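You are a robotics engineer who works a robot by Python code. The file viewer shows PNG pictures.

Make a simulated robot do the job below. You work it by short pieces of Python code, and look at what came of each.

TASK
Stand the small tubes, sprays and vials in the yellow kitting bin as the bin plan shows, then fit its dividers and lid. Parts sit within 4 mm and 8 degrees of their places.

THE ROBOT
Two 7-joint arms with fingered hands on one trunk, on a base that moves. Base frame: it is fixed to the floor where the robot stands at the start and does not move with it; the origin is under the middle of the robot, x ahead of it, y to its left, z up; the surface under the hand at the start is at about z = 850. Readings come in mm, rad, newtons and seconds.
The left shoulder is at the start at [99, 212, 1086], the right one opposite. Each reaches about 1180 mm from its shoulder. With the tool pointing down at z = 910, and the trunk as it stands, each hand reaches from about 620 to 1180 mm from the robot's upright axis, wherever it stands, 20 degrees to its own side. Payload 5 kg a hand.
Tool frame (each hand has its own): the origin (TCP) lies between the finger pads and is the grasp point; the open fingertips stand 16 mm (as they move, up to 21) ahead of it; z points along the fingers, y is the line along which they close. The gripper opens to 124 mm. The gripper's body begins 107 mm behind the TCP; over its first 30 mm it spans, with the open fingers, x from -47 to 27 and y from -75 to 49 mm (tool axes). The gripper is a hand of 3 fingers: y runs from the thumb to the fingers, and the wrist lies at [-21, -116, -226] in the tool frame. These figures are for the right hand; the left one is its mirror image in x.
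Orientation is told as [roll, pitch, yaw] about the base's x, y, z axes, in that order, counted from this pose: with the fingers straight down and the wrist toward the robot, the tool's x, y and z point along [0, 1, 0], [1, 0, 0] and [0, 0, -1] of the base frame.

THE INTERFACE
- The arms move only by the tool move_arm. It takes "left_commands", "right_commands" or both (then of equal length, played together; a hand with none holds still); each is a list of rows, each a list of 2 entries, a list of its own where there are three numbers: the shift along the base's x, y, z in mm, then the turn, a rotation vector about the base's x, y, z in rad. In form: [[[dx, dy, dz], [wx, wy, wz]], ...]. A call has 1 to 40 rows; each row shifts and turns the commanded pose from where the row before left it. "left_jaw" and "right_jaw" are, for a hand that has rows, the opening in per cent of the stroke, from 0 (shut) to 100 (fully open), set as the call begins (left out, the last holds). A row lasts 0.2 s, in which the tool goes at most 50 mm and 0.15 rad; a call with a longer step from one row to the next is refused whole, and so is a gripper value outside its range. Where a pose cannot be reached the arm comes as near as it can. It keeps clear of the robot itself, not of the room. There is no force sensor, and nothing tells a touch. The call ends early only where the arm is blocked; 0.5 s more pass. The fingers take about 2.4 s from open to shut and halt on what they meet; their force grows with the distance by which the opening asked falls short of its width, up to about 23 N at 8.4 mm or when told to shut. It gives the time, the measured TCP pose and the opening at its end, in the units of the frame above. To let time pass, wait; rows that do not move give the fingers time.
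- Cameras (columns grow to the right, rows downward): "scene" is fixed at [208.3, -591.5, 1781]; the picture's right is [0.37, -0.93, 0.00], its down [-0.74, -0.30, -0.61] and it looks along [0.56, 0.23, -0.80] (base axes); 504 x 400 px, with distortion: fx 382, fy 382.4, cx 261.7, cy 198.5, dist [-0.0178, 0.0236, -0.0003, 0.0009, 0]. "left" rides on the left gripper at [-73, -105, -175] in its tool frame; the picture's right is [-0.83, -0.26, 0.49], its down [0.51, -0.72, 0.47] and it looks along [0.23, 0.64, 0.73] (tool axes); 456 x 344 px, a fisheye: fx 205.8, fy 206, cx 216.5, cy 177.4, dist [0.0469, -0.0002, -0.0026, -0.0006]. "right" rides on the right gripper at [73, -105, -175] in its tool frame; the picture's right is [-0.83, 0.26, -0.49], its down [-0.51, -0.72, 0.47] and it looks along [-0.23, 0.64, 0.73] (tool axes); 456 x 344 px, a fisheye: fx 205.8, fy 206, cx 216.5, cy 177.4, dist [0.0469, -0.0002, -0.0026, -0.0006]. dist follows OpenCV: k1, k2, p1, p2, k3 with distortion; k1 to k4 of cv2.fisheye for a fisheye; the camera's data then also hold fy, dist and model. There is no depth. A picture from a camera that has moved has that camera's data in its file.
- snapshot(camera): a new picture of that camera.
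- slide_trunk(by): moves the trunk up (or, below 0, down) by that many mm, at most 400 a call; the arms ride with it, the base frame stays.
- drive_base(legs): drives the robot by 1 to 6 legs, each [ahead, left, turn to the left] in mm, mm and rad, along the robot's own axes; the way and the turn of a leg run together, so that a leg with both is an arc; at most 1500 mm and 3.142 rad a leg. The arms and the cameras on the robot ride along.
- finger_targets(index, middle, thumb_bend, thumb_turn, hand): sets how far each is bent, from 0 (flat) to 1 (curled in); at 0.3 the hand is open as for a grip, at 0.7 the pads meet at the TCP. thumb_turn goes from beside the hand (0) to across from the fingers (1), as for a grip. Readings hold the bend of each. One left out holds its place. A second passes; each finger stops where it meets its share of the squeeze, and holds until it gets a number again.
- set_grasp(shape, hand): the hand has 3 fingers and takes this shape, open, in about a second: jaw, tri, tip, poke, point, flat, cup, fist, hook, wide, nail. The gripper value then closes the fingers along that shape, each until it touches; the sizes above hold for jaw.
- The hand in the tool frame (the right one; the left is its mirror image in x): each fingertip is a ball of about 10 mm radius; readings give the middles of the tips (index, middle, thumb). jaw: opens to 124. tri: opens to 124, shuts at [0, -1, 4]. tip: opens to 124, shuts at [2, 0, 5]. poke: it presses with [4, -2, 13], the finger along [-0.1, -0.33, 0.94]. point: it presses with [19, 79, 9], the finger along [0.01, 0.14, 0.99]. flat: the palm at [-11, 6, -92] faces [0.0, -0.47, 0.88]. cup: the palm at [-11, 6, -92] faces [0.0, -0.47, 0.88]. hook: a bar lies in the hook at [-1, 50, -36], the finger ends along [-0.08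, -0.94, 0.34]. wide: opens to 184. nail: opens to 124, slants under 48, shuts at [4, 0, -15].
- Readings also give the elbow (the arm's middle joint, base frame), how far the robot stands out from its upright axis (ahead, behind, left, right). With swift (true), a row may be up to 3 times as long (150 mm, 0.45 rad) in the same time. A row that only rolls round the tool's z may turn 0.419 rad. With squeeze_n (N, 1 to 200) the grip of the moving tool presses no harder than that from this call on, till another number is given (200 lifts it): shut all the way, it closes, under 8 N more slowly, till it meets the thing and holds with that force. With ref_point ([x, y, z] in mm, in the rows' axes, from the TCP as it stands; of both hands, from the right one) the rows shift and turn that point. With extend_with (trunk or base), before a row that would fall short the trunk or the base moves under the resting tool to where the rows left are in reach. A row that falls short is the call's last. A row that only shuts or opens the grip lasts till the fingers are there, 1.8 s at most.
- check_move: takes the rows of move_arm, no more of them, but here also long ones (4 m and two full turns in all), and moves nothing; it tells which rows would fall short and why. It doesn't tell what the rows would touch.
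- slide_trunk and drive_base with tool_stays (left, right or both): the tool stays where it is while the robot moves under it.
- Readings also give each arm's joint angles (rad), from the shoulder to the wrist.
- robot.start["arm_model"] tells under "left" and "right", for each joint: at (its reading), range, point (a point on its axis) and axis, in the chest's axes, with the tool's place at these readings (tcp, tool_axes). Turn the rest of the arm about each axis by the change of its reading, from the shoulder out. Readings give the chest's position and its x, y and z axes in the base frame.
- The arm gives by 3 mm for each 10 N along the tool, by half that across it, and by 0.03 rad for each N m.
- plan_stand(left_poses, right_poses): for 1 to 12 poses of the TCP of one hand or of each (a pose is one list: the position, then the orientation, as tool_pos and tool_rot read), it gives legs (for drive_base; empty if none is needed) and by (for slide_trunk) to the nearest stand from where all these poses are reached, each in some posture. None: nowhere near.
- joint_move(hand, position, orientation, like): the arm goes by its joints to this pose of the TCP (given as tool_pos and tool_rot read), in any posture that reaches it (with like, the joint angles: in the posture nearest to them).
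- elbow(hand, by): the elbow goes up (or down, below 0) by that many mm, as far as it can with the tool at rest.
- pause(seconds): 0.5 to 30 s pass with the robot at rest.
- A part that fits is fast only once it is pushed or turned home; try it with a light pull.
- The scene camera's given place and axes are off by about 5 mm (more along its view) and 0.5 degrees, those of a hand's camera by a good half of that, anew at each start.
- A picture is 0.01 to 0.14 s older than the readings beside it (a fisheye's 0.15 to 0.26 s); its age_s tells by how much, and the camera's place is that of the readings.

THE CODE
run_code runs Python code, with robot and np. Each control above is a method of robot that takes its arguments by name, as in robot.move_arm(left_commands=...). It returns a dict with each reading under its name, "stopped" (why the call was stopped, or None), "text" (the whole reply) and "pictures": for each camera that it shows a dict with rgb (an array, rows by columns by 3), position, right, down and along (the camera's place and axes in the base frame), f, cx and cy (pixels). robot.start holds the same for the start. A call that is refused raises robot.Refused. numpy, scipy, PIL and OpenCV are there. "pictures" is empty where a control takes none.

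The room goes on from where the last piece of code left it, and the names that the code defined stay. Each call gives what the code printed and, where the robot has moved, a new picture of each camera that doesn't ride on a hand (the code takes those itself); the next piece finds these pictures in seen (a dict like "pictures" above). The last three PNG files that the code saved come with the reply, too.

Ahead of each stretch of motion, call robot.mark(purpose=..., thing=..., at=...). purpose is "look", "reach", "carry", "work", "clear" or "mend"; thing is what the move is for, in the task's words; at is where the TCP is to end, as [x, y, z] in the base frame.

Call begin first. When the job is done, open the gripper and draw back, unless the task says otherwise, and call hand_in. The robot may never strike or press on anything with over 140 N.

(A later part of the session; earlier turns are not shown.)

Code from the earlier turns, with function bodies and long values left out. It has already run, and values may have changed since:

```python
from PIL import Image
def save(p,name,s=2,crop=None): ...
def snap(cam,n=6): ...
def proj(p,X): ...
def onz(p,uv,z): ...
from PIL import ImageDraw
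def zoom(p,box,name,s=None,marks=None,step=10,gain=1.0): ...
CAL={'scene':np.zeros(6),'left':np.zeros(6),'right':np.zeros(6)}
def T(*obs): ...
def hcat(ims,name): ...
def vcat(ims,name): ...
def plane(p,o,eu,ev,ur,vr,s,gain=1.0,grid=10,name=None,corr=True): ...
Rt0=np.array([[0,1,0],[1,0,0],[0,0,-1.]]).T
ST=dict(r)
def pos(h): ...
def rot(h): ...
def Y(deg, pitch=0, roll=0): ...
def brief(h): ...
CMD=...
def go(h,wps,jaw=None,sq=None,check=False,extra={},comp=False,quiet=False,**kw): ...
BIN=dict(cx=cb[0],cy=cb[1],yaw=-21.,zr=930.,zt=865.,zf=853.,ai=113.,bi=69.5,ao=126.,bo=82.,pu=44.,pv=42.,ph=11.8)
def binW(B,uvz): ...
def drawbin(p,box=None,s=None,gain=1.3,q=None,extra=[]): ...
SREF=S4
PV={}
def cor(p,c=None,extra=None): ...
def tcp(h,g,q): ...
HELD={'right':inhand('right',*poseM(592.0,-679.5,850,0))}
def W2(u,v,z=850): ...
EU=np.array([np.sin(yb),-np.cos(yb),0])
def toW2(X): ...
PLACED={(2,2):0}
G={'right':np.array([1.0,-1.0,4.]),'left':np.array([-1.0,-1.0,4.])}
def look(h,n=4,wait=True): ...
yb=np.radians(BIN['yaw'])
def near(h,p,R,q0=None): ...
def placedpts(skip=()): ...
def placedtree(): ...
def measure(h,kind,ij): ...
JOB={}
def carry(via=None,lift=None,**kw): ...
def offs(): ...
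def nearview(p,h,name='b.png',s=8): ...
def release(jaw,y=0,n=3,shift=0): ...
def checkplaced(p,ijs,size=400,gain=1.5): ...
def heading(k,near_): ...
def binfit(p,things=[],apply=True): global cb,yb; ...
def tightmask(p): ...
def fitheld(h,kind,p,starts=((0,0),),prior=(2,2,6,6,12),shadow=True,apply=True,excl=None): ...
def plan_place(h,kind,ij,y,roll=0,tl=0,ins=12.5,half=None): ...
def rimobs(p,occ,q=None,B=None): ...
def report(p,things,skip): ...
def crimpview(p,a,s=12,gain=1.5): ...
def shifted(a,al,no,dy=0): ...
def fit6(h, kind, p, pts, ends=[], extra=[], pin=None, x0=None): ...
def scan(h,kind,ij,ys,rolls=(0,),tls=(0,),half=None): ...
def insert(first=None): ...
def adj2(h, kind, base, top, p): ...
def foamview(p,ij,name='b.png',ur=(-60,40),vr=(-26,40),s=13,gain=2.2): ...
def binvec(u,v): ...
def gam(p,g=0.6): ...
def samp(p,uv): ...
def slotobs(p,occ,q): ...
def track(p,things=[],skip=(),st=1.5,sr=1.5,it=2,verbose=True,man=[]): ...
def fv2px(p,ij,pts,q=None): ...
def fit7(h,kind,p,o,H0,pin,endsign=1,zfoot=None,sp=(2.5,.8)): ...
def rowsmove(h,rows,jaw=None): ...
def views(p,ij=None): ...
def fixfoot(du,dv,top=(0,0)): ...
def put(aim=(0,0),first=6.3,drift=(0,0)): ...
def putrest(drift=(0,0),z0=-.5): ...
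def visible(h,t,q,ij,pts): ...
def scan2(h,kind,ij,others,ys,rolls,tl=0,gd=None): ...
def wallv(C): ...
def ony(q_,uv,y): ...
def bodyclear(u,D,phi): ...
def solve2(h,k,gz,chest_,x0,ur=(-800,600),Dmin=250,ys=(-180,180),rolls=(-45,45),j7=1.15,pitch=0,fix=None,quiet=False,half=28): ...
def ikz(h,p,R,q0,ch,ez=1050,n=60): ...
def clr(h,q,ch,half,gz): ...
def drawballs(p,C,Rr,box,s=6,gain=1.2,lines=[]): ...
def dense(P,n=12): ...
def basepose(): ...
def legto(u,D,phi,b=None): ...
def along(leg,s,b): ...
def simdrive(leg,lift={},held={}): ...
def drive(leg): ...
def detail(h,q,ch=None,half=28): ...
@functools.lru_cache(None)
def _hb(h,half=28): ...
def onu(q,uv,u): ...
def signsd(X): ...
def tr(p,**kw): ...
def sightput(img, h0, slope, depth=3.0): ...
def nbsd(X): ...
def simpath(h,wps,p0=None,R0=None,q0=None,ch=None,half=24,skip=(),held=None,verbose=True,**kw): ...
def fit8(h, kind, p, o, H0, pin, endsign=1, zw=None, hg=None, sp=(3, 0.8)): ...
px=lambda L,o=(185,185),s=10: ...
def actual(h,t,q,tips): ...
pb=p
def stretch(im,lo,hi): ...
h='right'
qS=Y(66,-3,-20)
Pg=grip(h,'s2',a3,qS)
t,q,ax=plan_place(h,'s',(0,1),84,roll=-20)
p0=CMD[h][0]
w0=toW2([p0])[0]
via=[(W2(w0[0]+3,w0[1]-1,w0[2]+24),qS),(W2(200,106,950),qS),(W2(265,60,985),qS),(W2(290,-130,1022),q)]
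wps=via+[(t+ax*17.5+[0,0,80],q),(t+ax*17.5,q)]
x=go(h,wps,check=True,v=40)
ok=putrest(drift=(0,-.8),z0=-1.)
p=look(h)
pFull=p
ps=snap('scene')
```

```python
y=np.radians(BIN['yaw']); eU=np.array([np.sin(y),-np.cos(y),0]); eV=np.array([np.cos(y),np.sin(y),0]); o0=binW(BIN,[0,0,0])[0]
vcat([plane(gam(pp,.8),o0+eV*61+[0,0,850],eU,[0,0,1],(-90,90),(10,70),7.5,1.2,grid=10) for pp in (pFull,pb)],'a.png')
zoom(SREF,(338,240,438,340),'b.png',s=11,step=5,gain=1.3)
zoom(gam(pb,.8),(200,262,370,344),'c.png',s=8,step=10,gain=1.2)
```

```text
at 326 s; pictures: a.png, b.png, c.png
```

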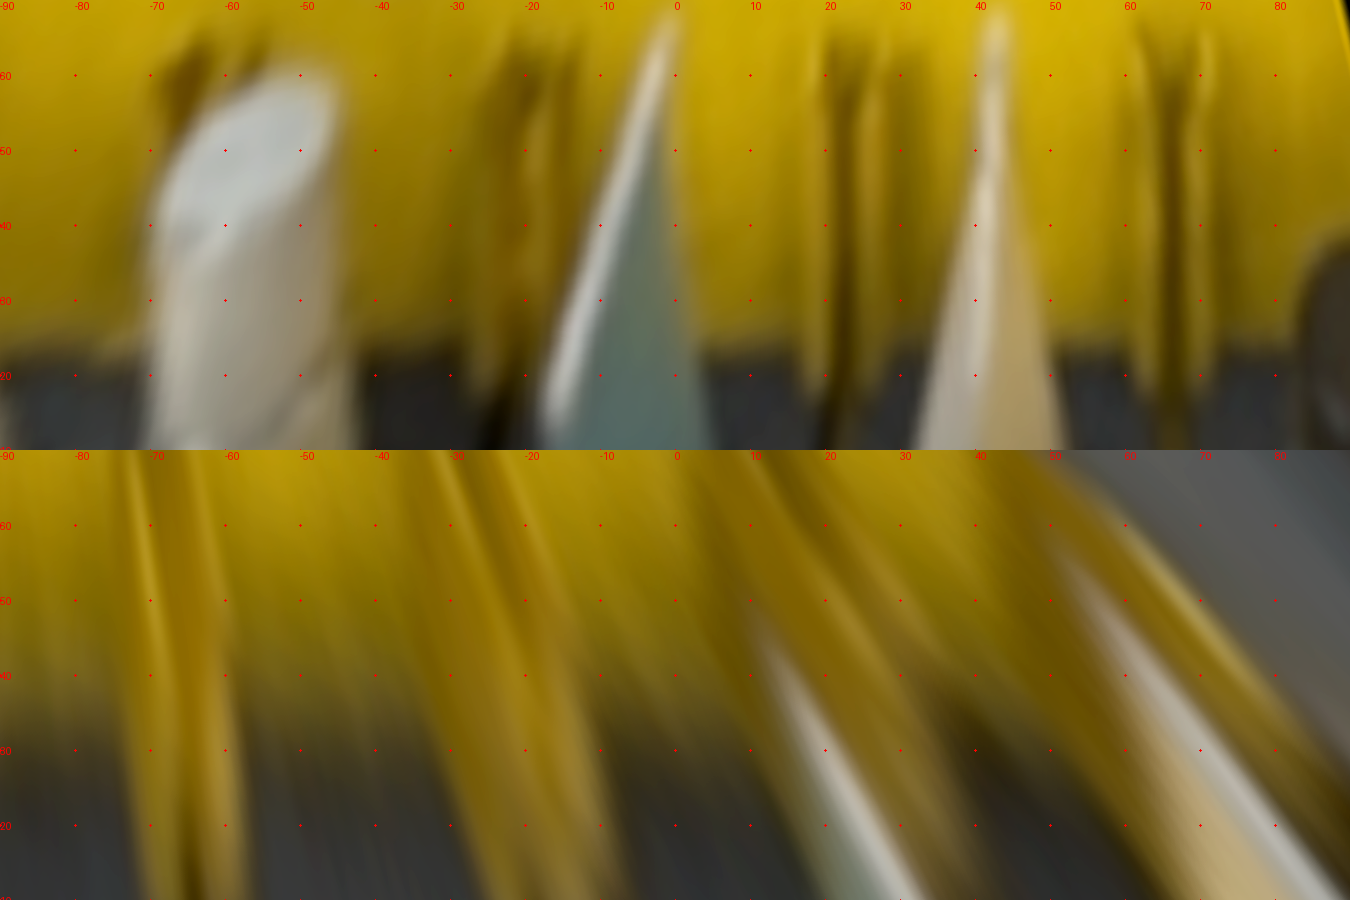

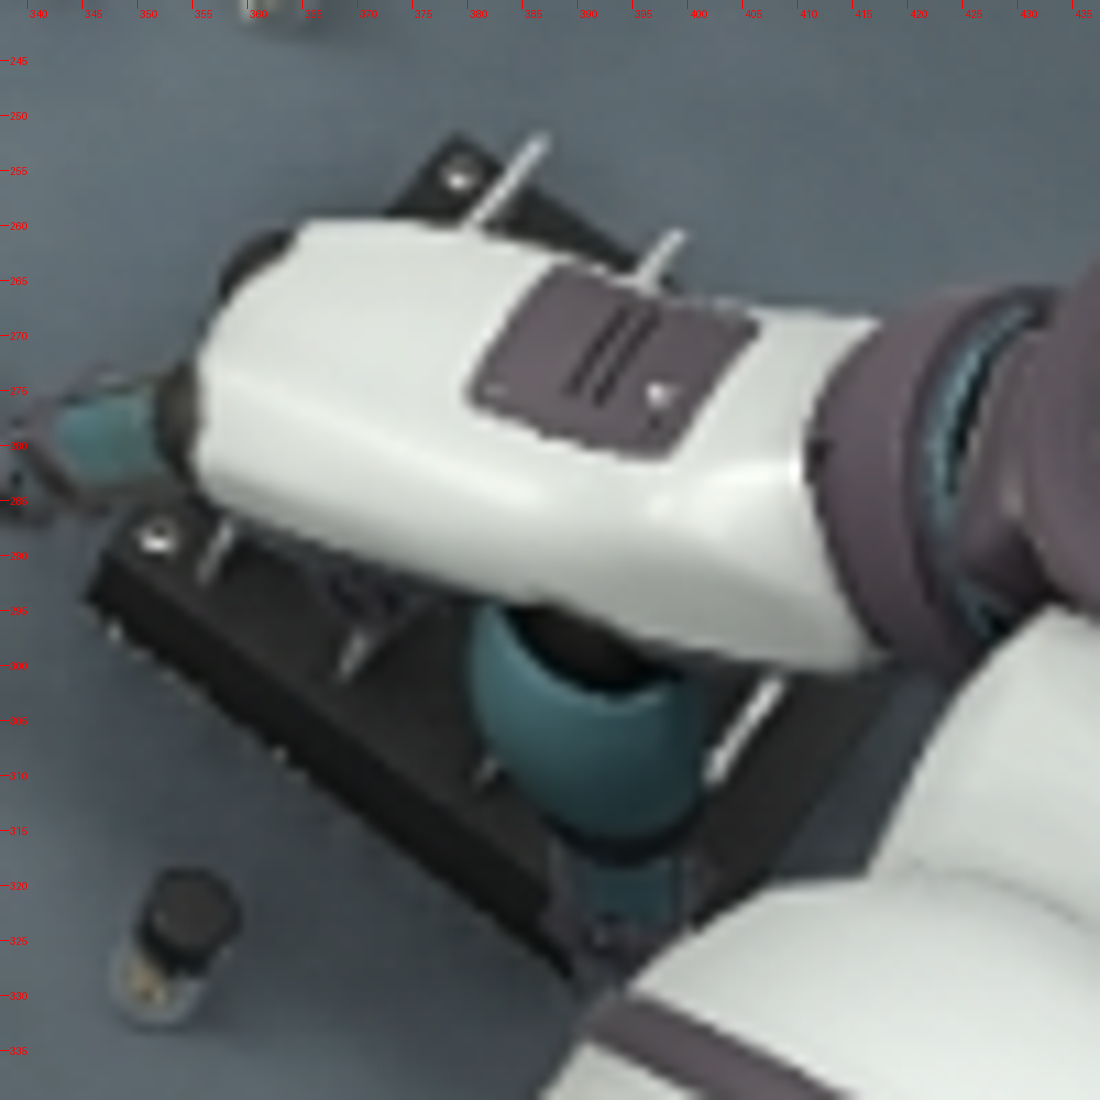

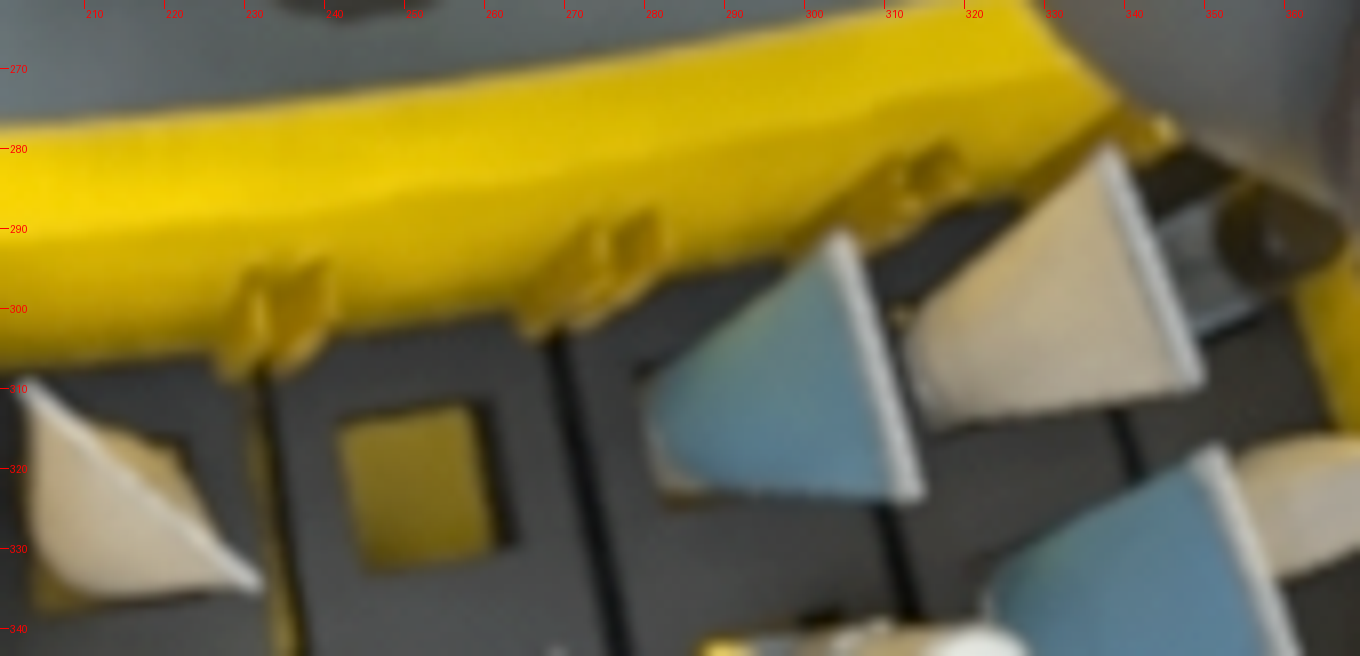

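```python
qs=cor(SREF); DV=[]
for far,near_ in (((387,252),(356,292.3)),((399.3,260.7),(368.7,301)),((411.7,269),(381,311)),((425,278),(402,310.5))):
    A=onz(qs,far,916); B_=onz(qs,near_,916); d=A-B_; print(toW2([A,B_]).round(1).tolist(),'len',np.linalg.norm(d).round(1),'yaw',np.degrees(np.arctan2(d[1],d[0])).round(1)); DV.append((A,B_))
A,B_=DV[0]; c0=(A+B_)/2; yd=np.degrees(np.arctan2(*(A-B_)[[1,0]]))
qD=Y(yd+90-6,0,10); t=tcp(h,[c0[0],c0[1],909],qD)
wps=[(CMD[h][0]+[0,0,25],None),(t+[0,0,70],qD),(t+[0,0,30],qD)]
simpath(h,wps,half=20); go(h,wps,check=True)
for k in range(4):
    tt=tcp(h,binW(BIN,[(k-1.5)*BIN['pu'],0,934])[0],Y(BIN['yaw']+84,0,10)); near(h,tt,Y(BIN['yaw']+84,0,10))
```

```text
[[474.7, -95.3, 916.0], [478.4, -242.8, 916.0]] len 147.6 yaw -19.1
[[511.3, -96.1, 916.0], [513.1, -240.8, 916.0]] len 144.7 yaw -19.8
[[546.3, -95.7, 916.0], [547.8, -242.2, 916.0]] len 146.5 yaw -19.9
[[582.9, -95.5, 916.0], [583.4, -207.8, 916.0]] len 112.3 yaw -20.3
{'sign': (174.0, 0.26), 'wall': (197.0, 0.89), 'bin': (37.0, 0.0), 'things': (12.0, 0.96), 'placed': (40.0, 0.0), 'nb': (925.0, 0.0), 'held': (99.0, 0.0), 'margin': (0.3, 0.0), '-err': (-0.0, 0.81)} q [ 1.81  1.37 -0.95  1.62  2.03 -1.4  -0.62] cam (64, 87) elb [ 327. -964. 1057.]
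11 every row is in reach
[ 1.91  0.95 -1.04  2.01  1.6  -1.24  0.18] err 0.0 margin 0.5 elbow [ 477. -836. 1014.] cam (-11, 107)
[ 1.88  1.04 -1.01  2.06  1.65 -1.23  0.14] err 0.0 margin 0.45 elbow [ 447. -872. 1017.] cam (-7, 107)
[ 1.84  1.14 -0.97  2.11  1.7  -1.22  0.09] err 0.0 margin 0.4 elbow [ 412. -905. 1023.] cam (-3, 107)
[ 1.79  1.24 -0.92  2.14  1.77 -1.21  0.02] err 0.0 margin 0.37 elbow [ 373. -935. 1032.] cam (2, 107)
at 326 s; pictures: scene
```

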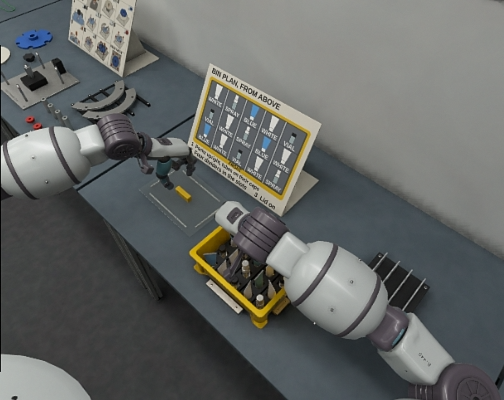

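```python
c0=W2(476.4,-160,916); yd=-19.6
qD=Y(yd+90-6,0,10); t=tcp(h,[c0[0],c0[1],909],qD)
robot.mark(purpose='reach',thing='divider',at=t.tolist())
go(h,[(CMD[h][0]+[0,0,22],None),(t+[0,0,70],qD),(t+[0,0,28],qD)],jaw=14,v=46)
pD1=look(h); save(gam(pD1,.8),'a.png',s=2.8); ps=snap('scene'); binfit(ps,placedpts(),apply=False)
zoom(gam(pD1,.7),(110,170,270,320),'b.png',s=7,gain=1.2)
zoom(ps,(180,205,315,335),'c.png',s=8,gain=1.3)
```

```text
right t 328.5 [734.2, -690.2, 938.5] [10.   0.2 64.2] gap 17.0 tips [[2.2, 19.2, 5.9], [-13.0, -4.1, -56.9], [0.0, -18.9, 3.8]] q [1.803, 1.356, -0.935, 1.595, 2.014, -1.401, -0.623] elb [332.3, -958.7, 1054.0]  
   err [-0.6 -0.6 -2.3] [-0.17  0.05 -0.23]
bin [ 624.11 -386.36  -20.59] moved (u,v) [0.01 0.08] 0 25
at 329 s; pictures: scene, a.png, b.png, c.png
```

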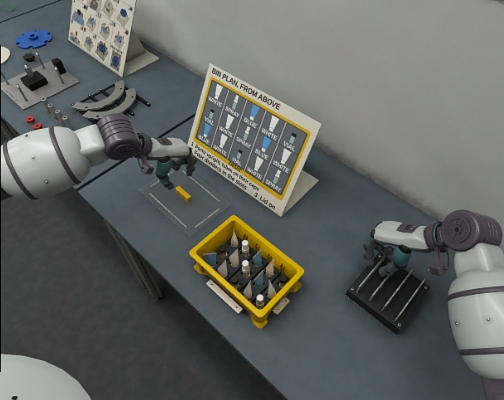

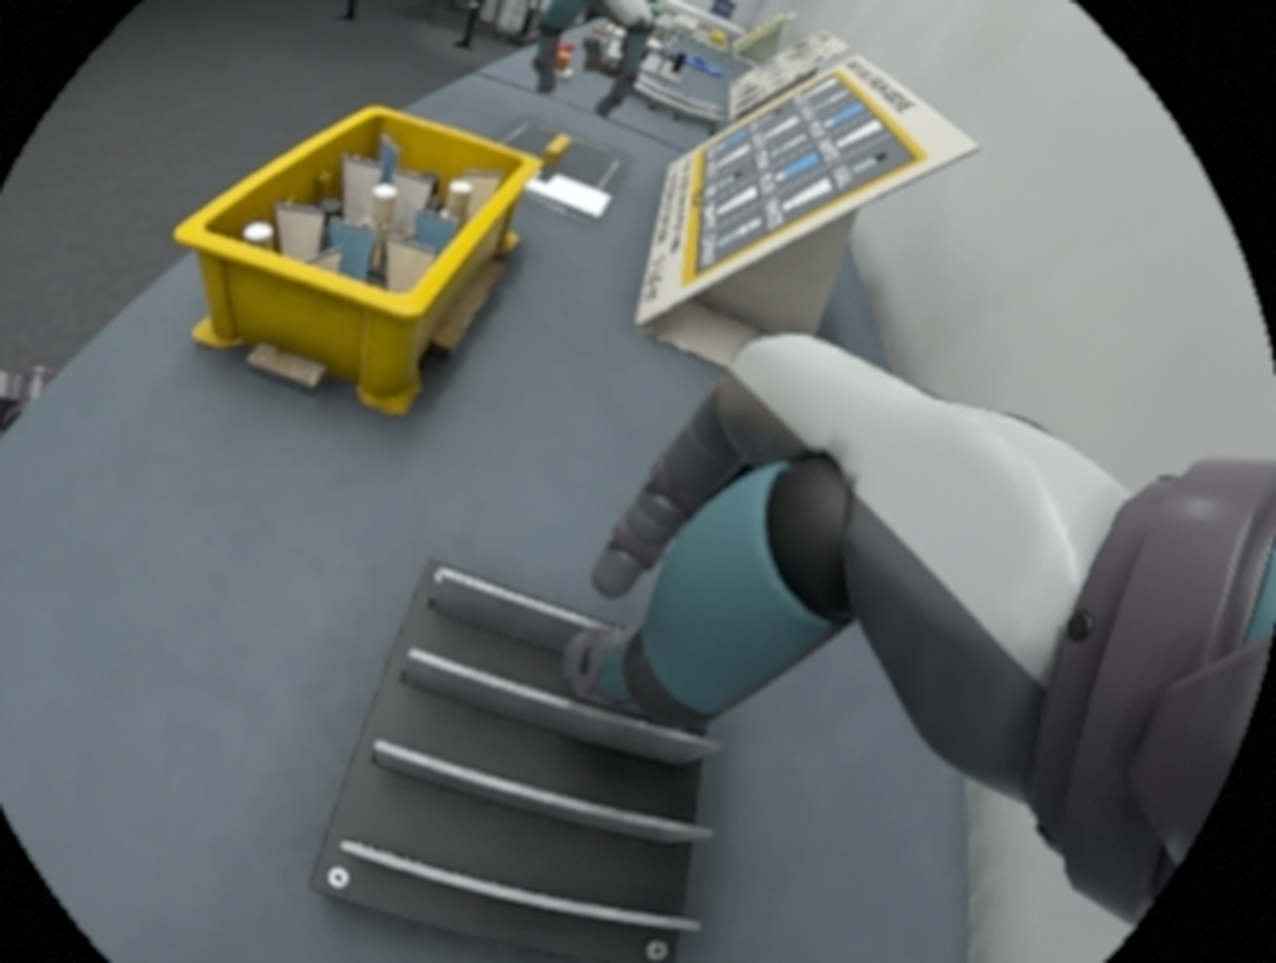

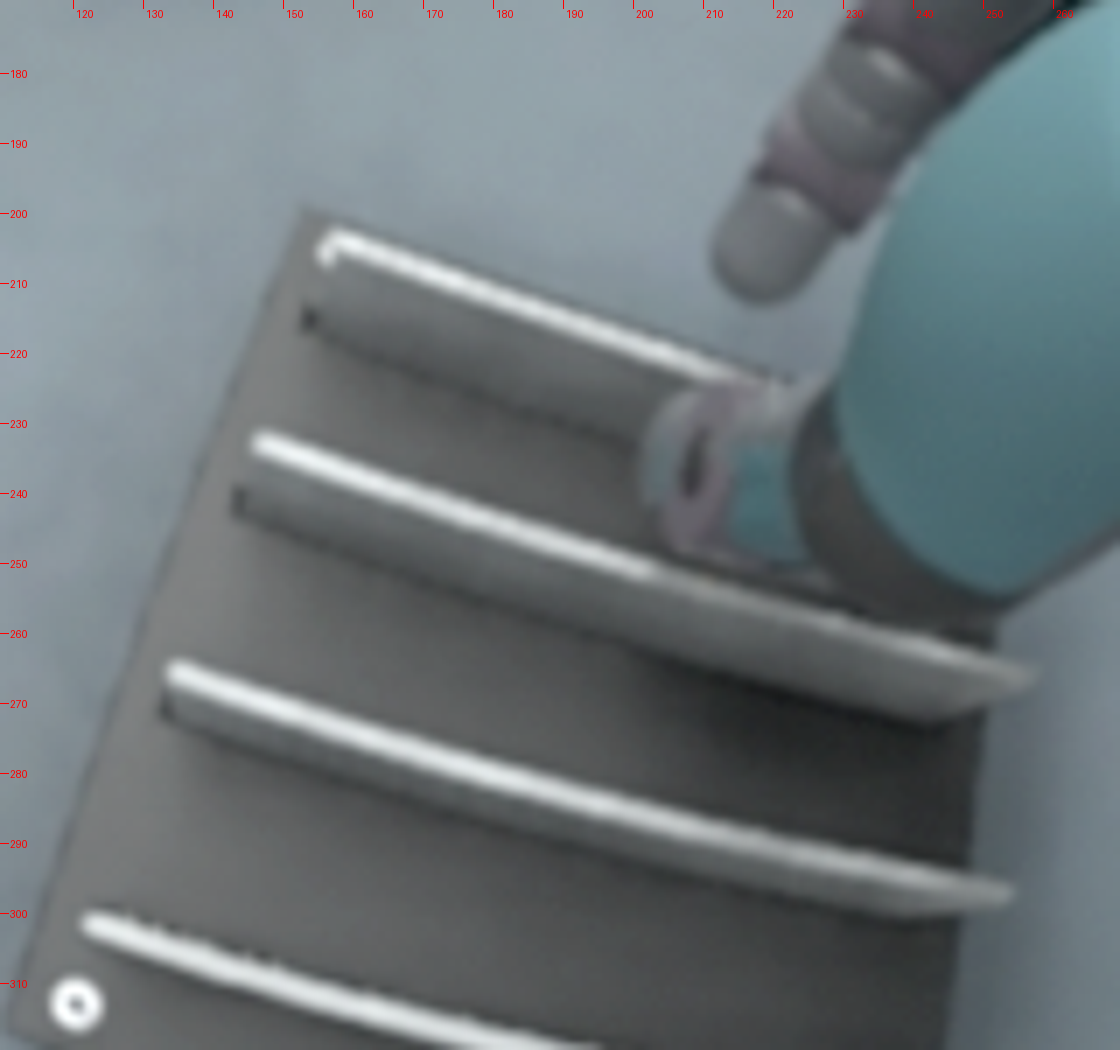

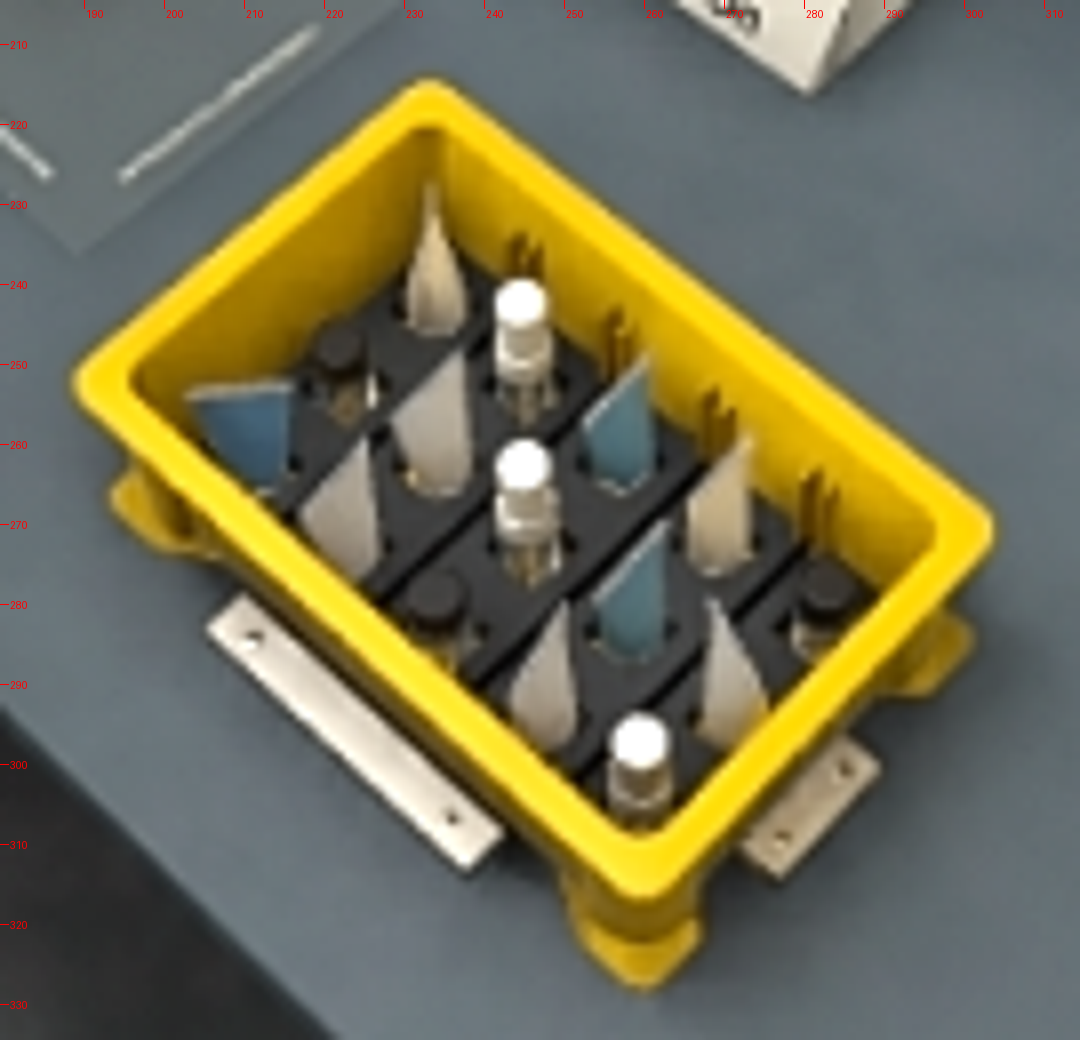

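```python
pD1['name']='pD1'; PV['pD1']=np.zeros(6)
for hs,ss in (((256.5,266.3),(399.1,260.9)),((253.7,297),(411.5,269.2)),((248.8,330.3),(424.8,278.2))):
    X=T((pD1,hs),(SREF,ss)); X=X[0] if isinstance(X,tuple) else X; print(toW2([X]).round(1))
q_=cor(pD1)
for z in (912,916,920):
    print(z,[toW2([onz(q_,uv,z)])[0,:2].round(1).tolist() for uv in ((156.7,203.8),(209,223),(145.7,232.5),(256.8,266.3),(133.4,265.5),(254,297),(121.2,301.3),(249,330.3))])
print('slot ends at rack top',[toW2([onz(q_,uv,882)])[0,:2].round(1).tolist() for uv in ((153.7,215),(143.5,241),(242,272.5),(133,270.5))])
```

```text
[[511.1 -98.6 920. ]]
[[545.6 -94.5 914.4]]
[[582.7 -90.9 908.1]]
912 [[470.6, -226.0], [471.6, -161.0], [507.5, -225.9], [507.8, -92.8], [545.1, -226.2], [544.6, -92.1], [582.6, -226.3], [582.4, -92.8]]
916 [[472.7, -225.7], [473.6, -162.0], [508.9, -225.6], [509.1, -95.0], [545.8, -225.9], [545.2, -94.3], [582.5, -226.0], [582.4, -95.0]]
920 [[474.7, -225.4], [475.6, -162.9], [510.2, -225.3], [510.5, -97.2], [546.4, -225.6], [545.9, -96.5], [582.4, -225.7], [582.3, -97.2]]
slot ends at rack top [[472.0, -226.4], [508.6, -226.9], [511.1, -97.0], [546.0, -226.9]]
at 329 s; pictures: none, as the robot has not moved
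```

```python
import inspect
print(G, Rt0, PV, HELD)
p=look('right',wait=False); pD1b=p
save(p,'a.png',3)
s=snap('scene'); save(s,'b.png',3)
```

```text
{'right': array([ 1., -1.,  4.]), 'left': array([-1., -1.,  4.])} [[ 0.  1.  0.]
 [ 1.  0.  0.]
 [ 0.  0. -1.]] {'L0': array([ 0.68062732,  0.39392909,  0.14438024, -0.4665047 ,  0.41882854,  0.00215337]), 'R0': array([ 0.36512224, -0.07346756, -0.15712087,  0.06897458,  0.28465029,  0.57292295]), 'L2': array([-0.34522408, -0.64799244, -0.07673102,  0.2885754 , -0.4514765 , -0.09017035]), 'L3': array([-0.33856901,  0.30798138, -0.23725596,  0.01431788,  0.10703205,  0.00917112]), 'R3': array([-0.46265985,  0.41704017, -0.09018837, -0.57174531, -0.19589063, -0.09631123]), 'R6': array([-0.26137611,  0.58216174,  0.21196322, -0.39730027, -0.24731722, -0.31888692]), 'R4': array([ 0.19786373,  0.33816027, -0.25375756, -0.29721276, -0.01702124, -0.12341061]), 'R8': array([ 0.2897364 , -0.03699187,  0.33329532,  0.10987561,  0.35585772,  0.19408654]), 'v140338586359488': array([ 0.12276091, -0.69973169,  0.33801482,  0.37586958,  0.6258839 ,  0.0106626 ]), 'R11': array([-0.24424145, -0.27958581, -0.62456652,  0.35836397, -0.83982412,  0.40900117]), 'v140338936623552': array([-1.37053554, -2.29449808, -0.24715752,  0.71610533,  2.66354442, -1.08140276]), 'Rh': array([-0.08364013, -1.36038705,  0.31100832,  0.43766513,  1.0241279 , -0.59759684]), 'v140338566349120': array([-0.26920649, -0.49722067,  0.05909983, -0.09533933, -1.80389236,  0.76815222]), 'v140338586526720': array([-0.1102888 ,  0.02689345,  0.02760109, -0.24615399, -4.39537923,  0.19745001]), 'v140338566468672': array([-2.89112678, -3.03711502, -1.09396105,  0.18945466, -0.60161572, -0.05038521]), 'v140338586656768': array([-1.02652967,  0.92780037,  1.82313306,  0.02165598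, -0.17247267,  0.47489431]), 'v140338566683136': array([-1.87949013, -0.05076771, -0.71915789, -0.22808983, -0.41584455,  0.22111755]), 'v140338676840000': array([-0.70585561, -0.63488012, -0.06230718, -0.13233362, -0.5136855 ,  0.65126574]), 'v140338619835904': array([-1.20887622, -0.9756321 , -0.95544164,  0.06129854, -0.75472069,  0.34936866]), 'v140338566437440': array([-1.66470665, -1.13012303,  1.4955358 , -0.17121789, -1.05958621,  0.04455257]), 'v140338586652480': array([-0.48411869,  0.18495129,  0.34228274,  0.09901124,  0.04546886,  0.63224158]), 'v140338566687872': array([-0.38103128, -0.26949471,  0.14870867,  0.19915279, -0.04402592,  0.43984852]), 'v140338566487680': array([-0.16224697,  0.27053343,  0.68911637,  0.19842845, -0.02567633,  0.43125356]), 'v140338936622656': array([ 1.33601265, -2.1141176 , -0.28099829,  0.82514897,  0.38238477,  0.38733604]), 'v140338566756736': array([-0.07581233, -0.30067385, -0.62634145,  0.06348054,  0.15550569,  0.79904936]), 'v140338586437056': array([-1.07046249, -0.41395227,  0.13095267, -0.07308105, -0.22350126, -0.18133186]), 'v140338586395328': array([-0.45130416, -0.26495663,  0.20073196, -1.5637597 , -0.1351545 , -0.1703447 ]), 'v140338566408960': array([-0.88292344, -0.21711137,  0.73312938, -0.04916797,  0.08434753,  1.15256094]), 'v140338586658112': array([ 0.12489395, -0.32643818,  0.281437  ,  0.20556667,  0.10763578,  0.47601119]), 'v140338586527488': array([-0.84533448, -1.93789111,  0.20514345, -0.18215456, -0.50795766,  0.44557238]), 'v140338531032704': array([ 0.22340783, -2.41894922,  0.14855518, -0.30141841, -0.30469216,  0.54141511]), 'v140338566415360': array([ 0.7664803 ,  2.52172828, -0.03709993, -0.26902731,  0.19922544,  0.03410001]), 'v140338566495680': array([0., 0., 0., 0., 0., 0.]), 'v140338586398720':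 array([-0.86697697,  1.79206111,  0.57008003, -0.1488086 , -0.22190888,  0.17084669]), 'v140338586496448': array([-0.22340787,  1.41094299,  0.58911751, -0.15897434, -0.07120174,  0.11807272]), 'v140338586569024': array([ 0.61845312, -0.40771215, -1.51937258, -0.03138168,  0.18897542, -0.11097089]), 'v140338566443136': array([ 0.27175066,  0.8405046 ,  0.83628171, -0.05661527,  0.100117  ,  0.12419011]), 'v140338566420096': array([-0.23822725,  1.33868936,  0.47861545, -0.13241557, -0.04537551,  0.15502074]), 'v140338586545472': array([ 0.04317028,  2.65386773,  0.12284438, -0.27940454,  0.00090471,  0.05137427]), 'v140338566600832': array([-0.18562034,  0.37558328,  0.14120833, -0.04758996, -0.08175504, -0.22419857]), 'v140338569358976': array([-1.09040916,  0.28004654, -0.24034757, -0.32331336, -0.0598949 , -0.04816775]), 'v140338769036096': array([-0.46063155,  2.05827882,  1.79771594, -0.04400471, -0.20819619,  0.22538137]), 'v140338589381824': array([ 0.2086236 ,  1.17173649,  0.57656629, -0.00199162,  0.05828864,  0.23967677]), 'v140338586528384': array([-0.26592668,  1.50597017,  0.46991273, -0.10231191, -0.07666187,  0.16674206]), 'v140338566500608': array([-1.8021189 , -1.98944914,  0.36158825,  0.31247314, -0.34646723, -0.17095057]), 'v140338566504960': array([-1.44705705, -0.98758762,  1.51877988,  0.17942977, -0.39871135, -0.4929254 ]), 'v140338531033408': array([-2.02903735,  0.30929389,  0.35058374, -0.04815191, -0.25960167, -0.00004861]), 'v140338566401536': array([ 1.59178682, -0.9903252 , -0.67269407, -0.06616203,  0.4613171 , -0.06574472]), 'v140338566496896': array([ 1.06178653, -0.63330227, -1.17604173, -0.26762893,  0.59430092,  0.11930373]), 'v140338566389568': array([ 1.34061129, -0.71499716, -2.21196684, -0.26127339,  0.56469973, -0.06503689]), 'v140338531649280':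 array([ 3.04972076, -2.31607417,  0.3601289 ,  0.23453143,  0.39668921, -0.30076697]), 'v140338566761088': array([ 2.50335175, -2.38676638, -0.21508458, -0.14082823, -0.01000118, -0.85740871]), 'v140338586361088': array([ 1.76264515, -2.68755246, -0.53828   , -0.12460253,  0.28669207,  0.11974143]), 'v140338586529664': array([ 1.73896299, -1.87320981, -0.67846285, -0.22506161,  0.44838948, -0.85578304]), 'v140338586488832': array([ 1.94651668,  0.33804339,  0.24719024, -0.07879505,  0.19146508, -0.13777069]), 'v140338566471232': array([ 1.52632692,  0.05686173,  0.26647561, -0.00741167,  0.17421249, -0.05247853]), 'v140338589260352': array([-0.71445889, -0.17348424, -0.39748384,  0.3129063 ,  0.00017862,  0.20190181]), 'v140338586360448': array([-2.28159197,  0.44784673, -0.86429383,  0.40789796, -0.12114834,  0.78609746]), 'v140338568726208': array([-1.72616638,  0.78617021, -0.02414592,  0.54361741,  0.17893765,  0.50572405]), 'pD1': array([0., 0., 0., 0., 0., 0.])} {'right': (array([[-0.8447696 ,  0.40262345, -0.35250344],
       [ 0.4020654 ,  0.91224743,  0.0784094 ],
       [ 0.35313982, -0.07549156, -0.93251986]]), array([22.08779012, -5.64096998, 61.60911623])), 'left': (array([[-0.79750862, -0.32462313,  0.50852711],
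       [-0.30209978,  0.94448743,  0.12914805],
       [-0.52222191, -0.05062925, -0.85130544]]), array([-32.1668738 , -13.13437566,  49.86215128]))}
at 329 s; pictures: a.png, b.png
```

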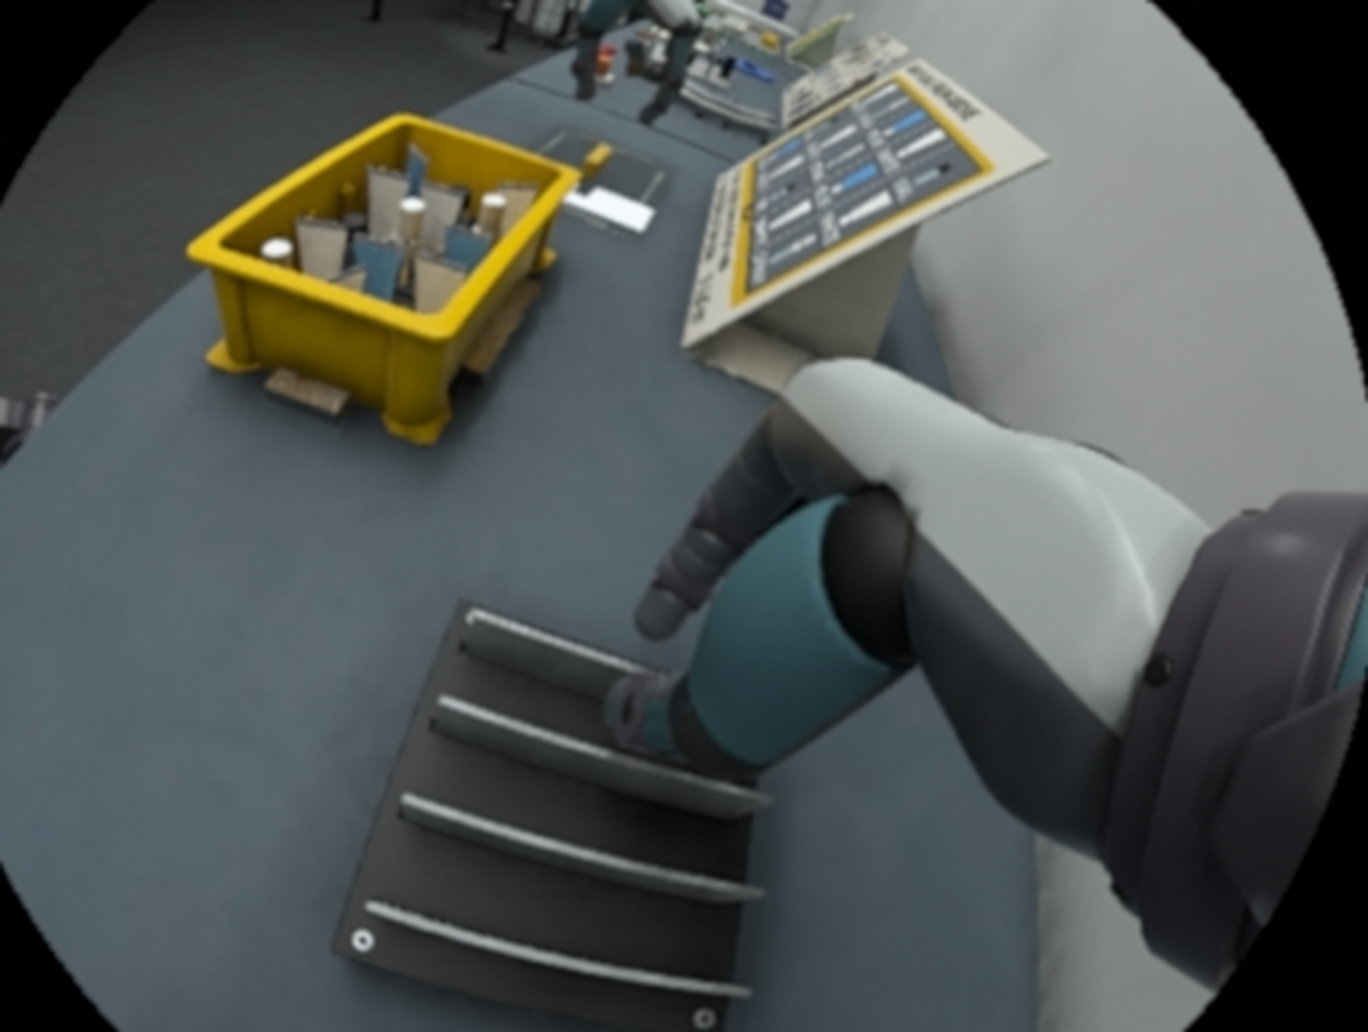

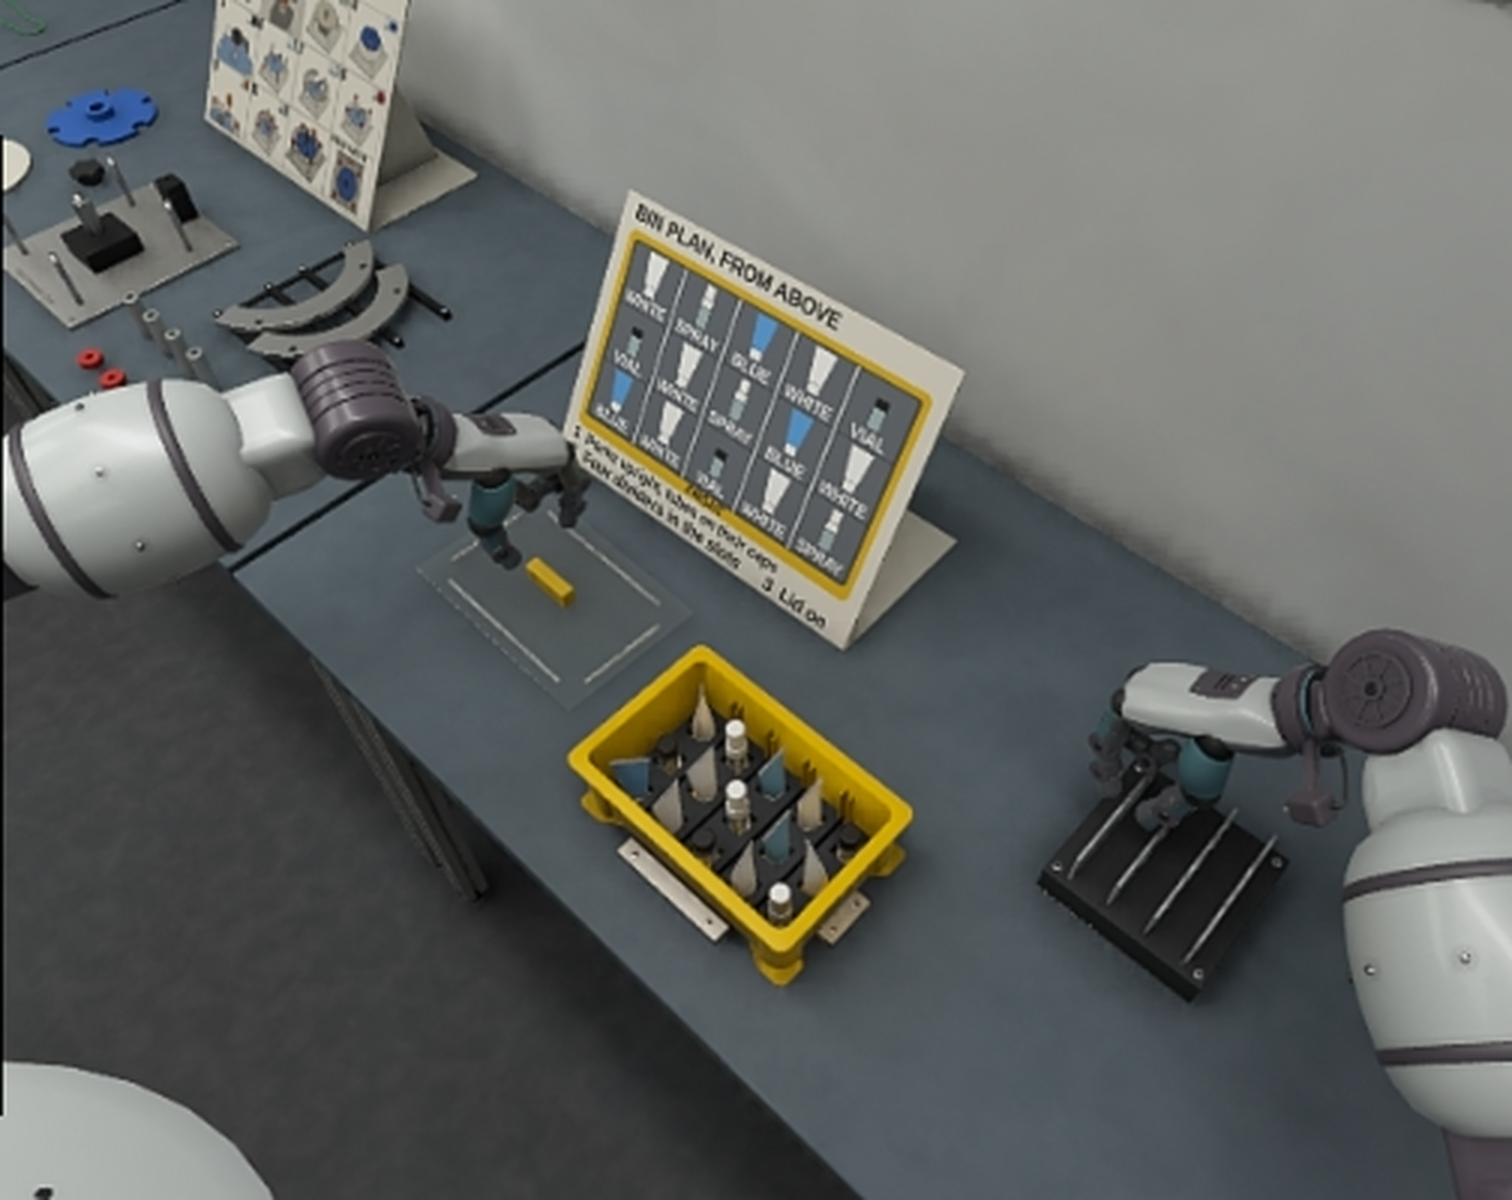

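```python
brief('right'); brief('left')
print(CAL, PLACED)
```

```text
right t 329.0 [734.1, -690.1, 938.6] [ 9.9  0.3 64.2] gap 17.0 tips [[2.2, 19.2, 5.9], [-13.0, -4.1, -56.9], [0.0, -18.9, 3.8]] q [1.803, 1.356, -0.935, 1.597, 2.012, -1.401, -0.621] elb [332.3, -958.7, 1054.0]  
left t 329.0 [794.0, -101.5, 945.2] [  0.1  -0.2 -22.2] gap 48.2 tips [[-0.5, 33.6, 4.4], [13.1, -4.7, -57.1], [-0.2, -34.5, 3.6]] q [2.358, 0.681, -1.613, 1.616, 1.456, -1.012, 0.396] elb [339.6, 228.2, 1141.5]  
{'scene': array([ 3.66631452, -1.34523663,  1.45949119,  9.43838834,  1.5781917 , -4.2144741 ]), 'left': array([-2.10958345,  2.95696434, -3.50401877, -4.30555975,  2.46595183, -2.24268919]), 'right': array([-0.74371553,  2.04347764, -2.97855634, -1.87148405,  0.99006652, -0.74341316])} {(2, 2): 0, (0, 4): 0, (2, 4): 0, (1, 3): 0, (0, 3): 0, (0, 2): 0, (1, 4): 70, (2, 3): 10, (1, 1): 0, (2, 1): 0, (1, 2): 0, (1, 0): 0, (0, 0): 35, (2, 0): -40, (0, 1): 0}
at 329 s; pictures: none, as the robot has not moved
```

```python
def lines_on(p,lines,box,s=6,gain=1.3,col=(0,255,0),q=None):
    q=q or cor(p)
    im=Image.fromarray(np.clip(p['rgb']*float(gain),0,255).astype(np.uint8)).crop(box).resize(((box[2]-box[0])*s,(box[3]-box[1])*s),Image.BICUBIC); d=ImageDraw.Draw(im)
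    for X in lines:
        X=np.array(X,float)
        if len(X)==1:
            a=((proj(q,X)-[box[0]-.5,box[1]-.5])*s)[0]; d.ellipse([a[0]-3,a[1]-3,a[0]+3,a[1]+3],fill=(255,0,0)); continue
        t=np.linspace(0,len(X)-1,12*(len(X)-1)+1); Xd=np.column_stack([np.interp(t,range(len(X)),X[:,k]) for k in range(3)])
        d.line([tuple(a) for a in (proj(q,Xd)-[box[0]-.5,box[1]-.5])*s],fill=col)
    return im
DU=[474.5,510.5,546.3,582.7]
L=[[W2(u,-225.8,882),W2(u,-225.8,916),W2(u,-95,916),W2(u,-95,882)] for u in DU]
Rt=rot('right').as_matrix()@Rt0
tipsW=pos('right')+np.array(ST['right_fingertips'])@Rt.T
print(toW2(tipsW).round(1), toW2(pos('right')), np.degrees(yb))
hcat([lines_on(pD1b,L+[[tipsW[0]],[tipsW[2]]],(100,180,280,344),5),lines_on(s,L+[[tipsW[0]],[tipsW[2]]],(335,225,440,340),7)],'a.png')
```

```text
[[ 456.6 -160.7  933.1]
 [ 481.9 -137.2  992.5]
 [ 494.8 -161.7  935. ]] [[ 476.02765981 -159.27487904  938.6       ]] -20.56973414789177
at 329 s; pictures: a.png
```

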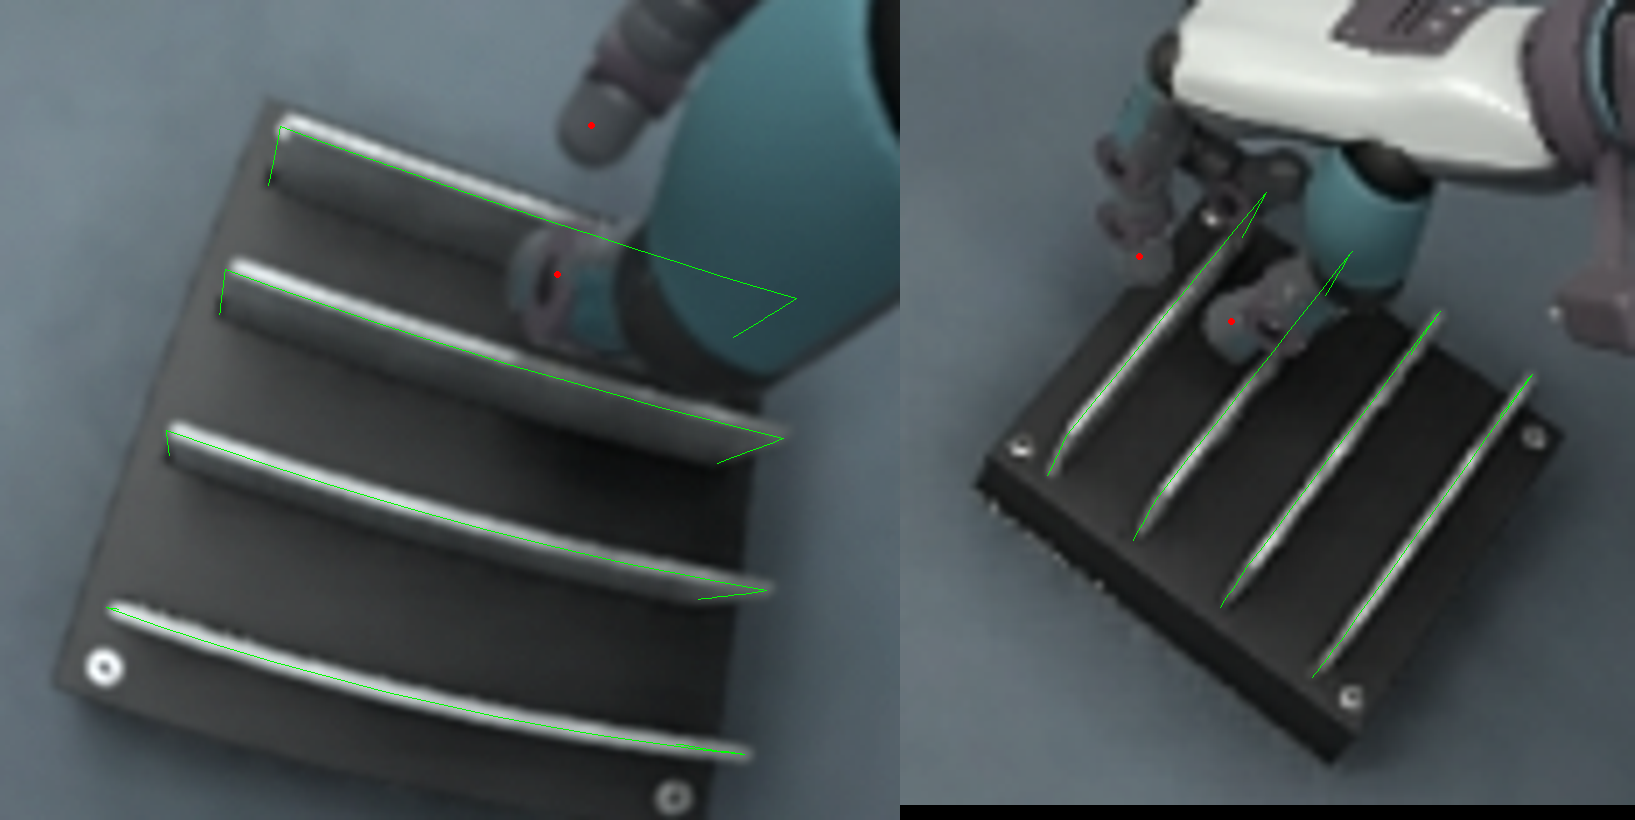

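```python
h='right'
tgt=CMD[h][0]+(-1.5)*EU+np.array([0,0,915-CMD[h][0][2]])
robot.mark(purpose='reach',thing='divider',at=tgt.tolist())
go(h,[(tgt,None)],v=16,ease=(.6,),end=(.6,.3))
pD2=look(h)
Rt=rot('right').as_matrix()@Rt0
tipsW=pos('right')+np.array(ST['right_fingertips'])@Rt.T
print(toW2(tipsW).round(1))
s=snap('scene')
hcat([lines_on(pD2,L+[[tipsW[0]],[tipsW[2]]],(90,160,290,344),5),lines_on(s,L+[[tipsW[0]],[tipsW[2]]],(335,225,440,340),7)],'a.png')
```

```text
right t 330.0 [735.0, -689.0, 913.9] [10.   0.3 64.2] gap 17.0 tips [[2.2, 19.2, 5.9], [-13.0, -4.1, -56.9], [-0.7, -18.8, 3.3]] q [1.77, 1.361, -0.963, 1.602, 2.014, -1.353, -0.649] elb [327.5, -964.5, 1052.8]  
   err [-0.3 -0.8 -1.1] [-0.27  0.1  -0.23]
[[ 455.3 -160.1  908.3]
 [ 480.6 -136.5  967.6]
 [ 493.4 -160.4  910.5]]
at 331 s; pictures: scene, a.png
```

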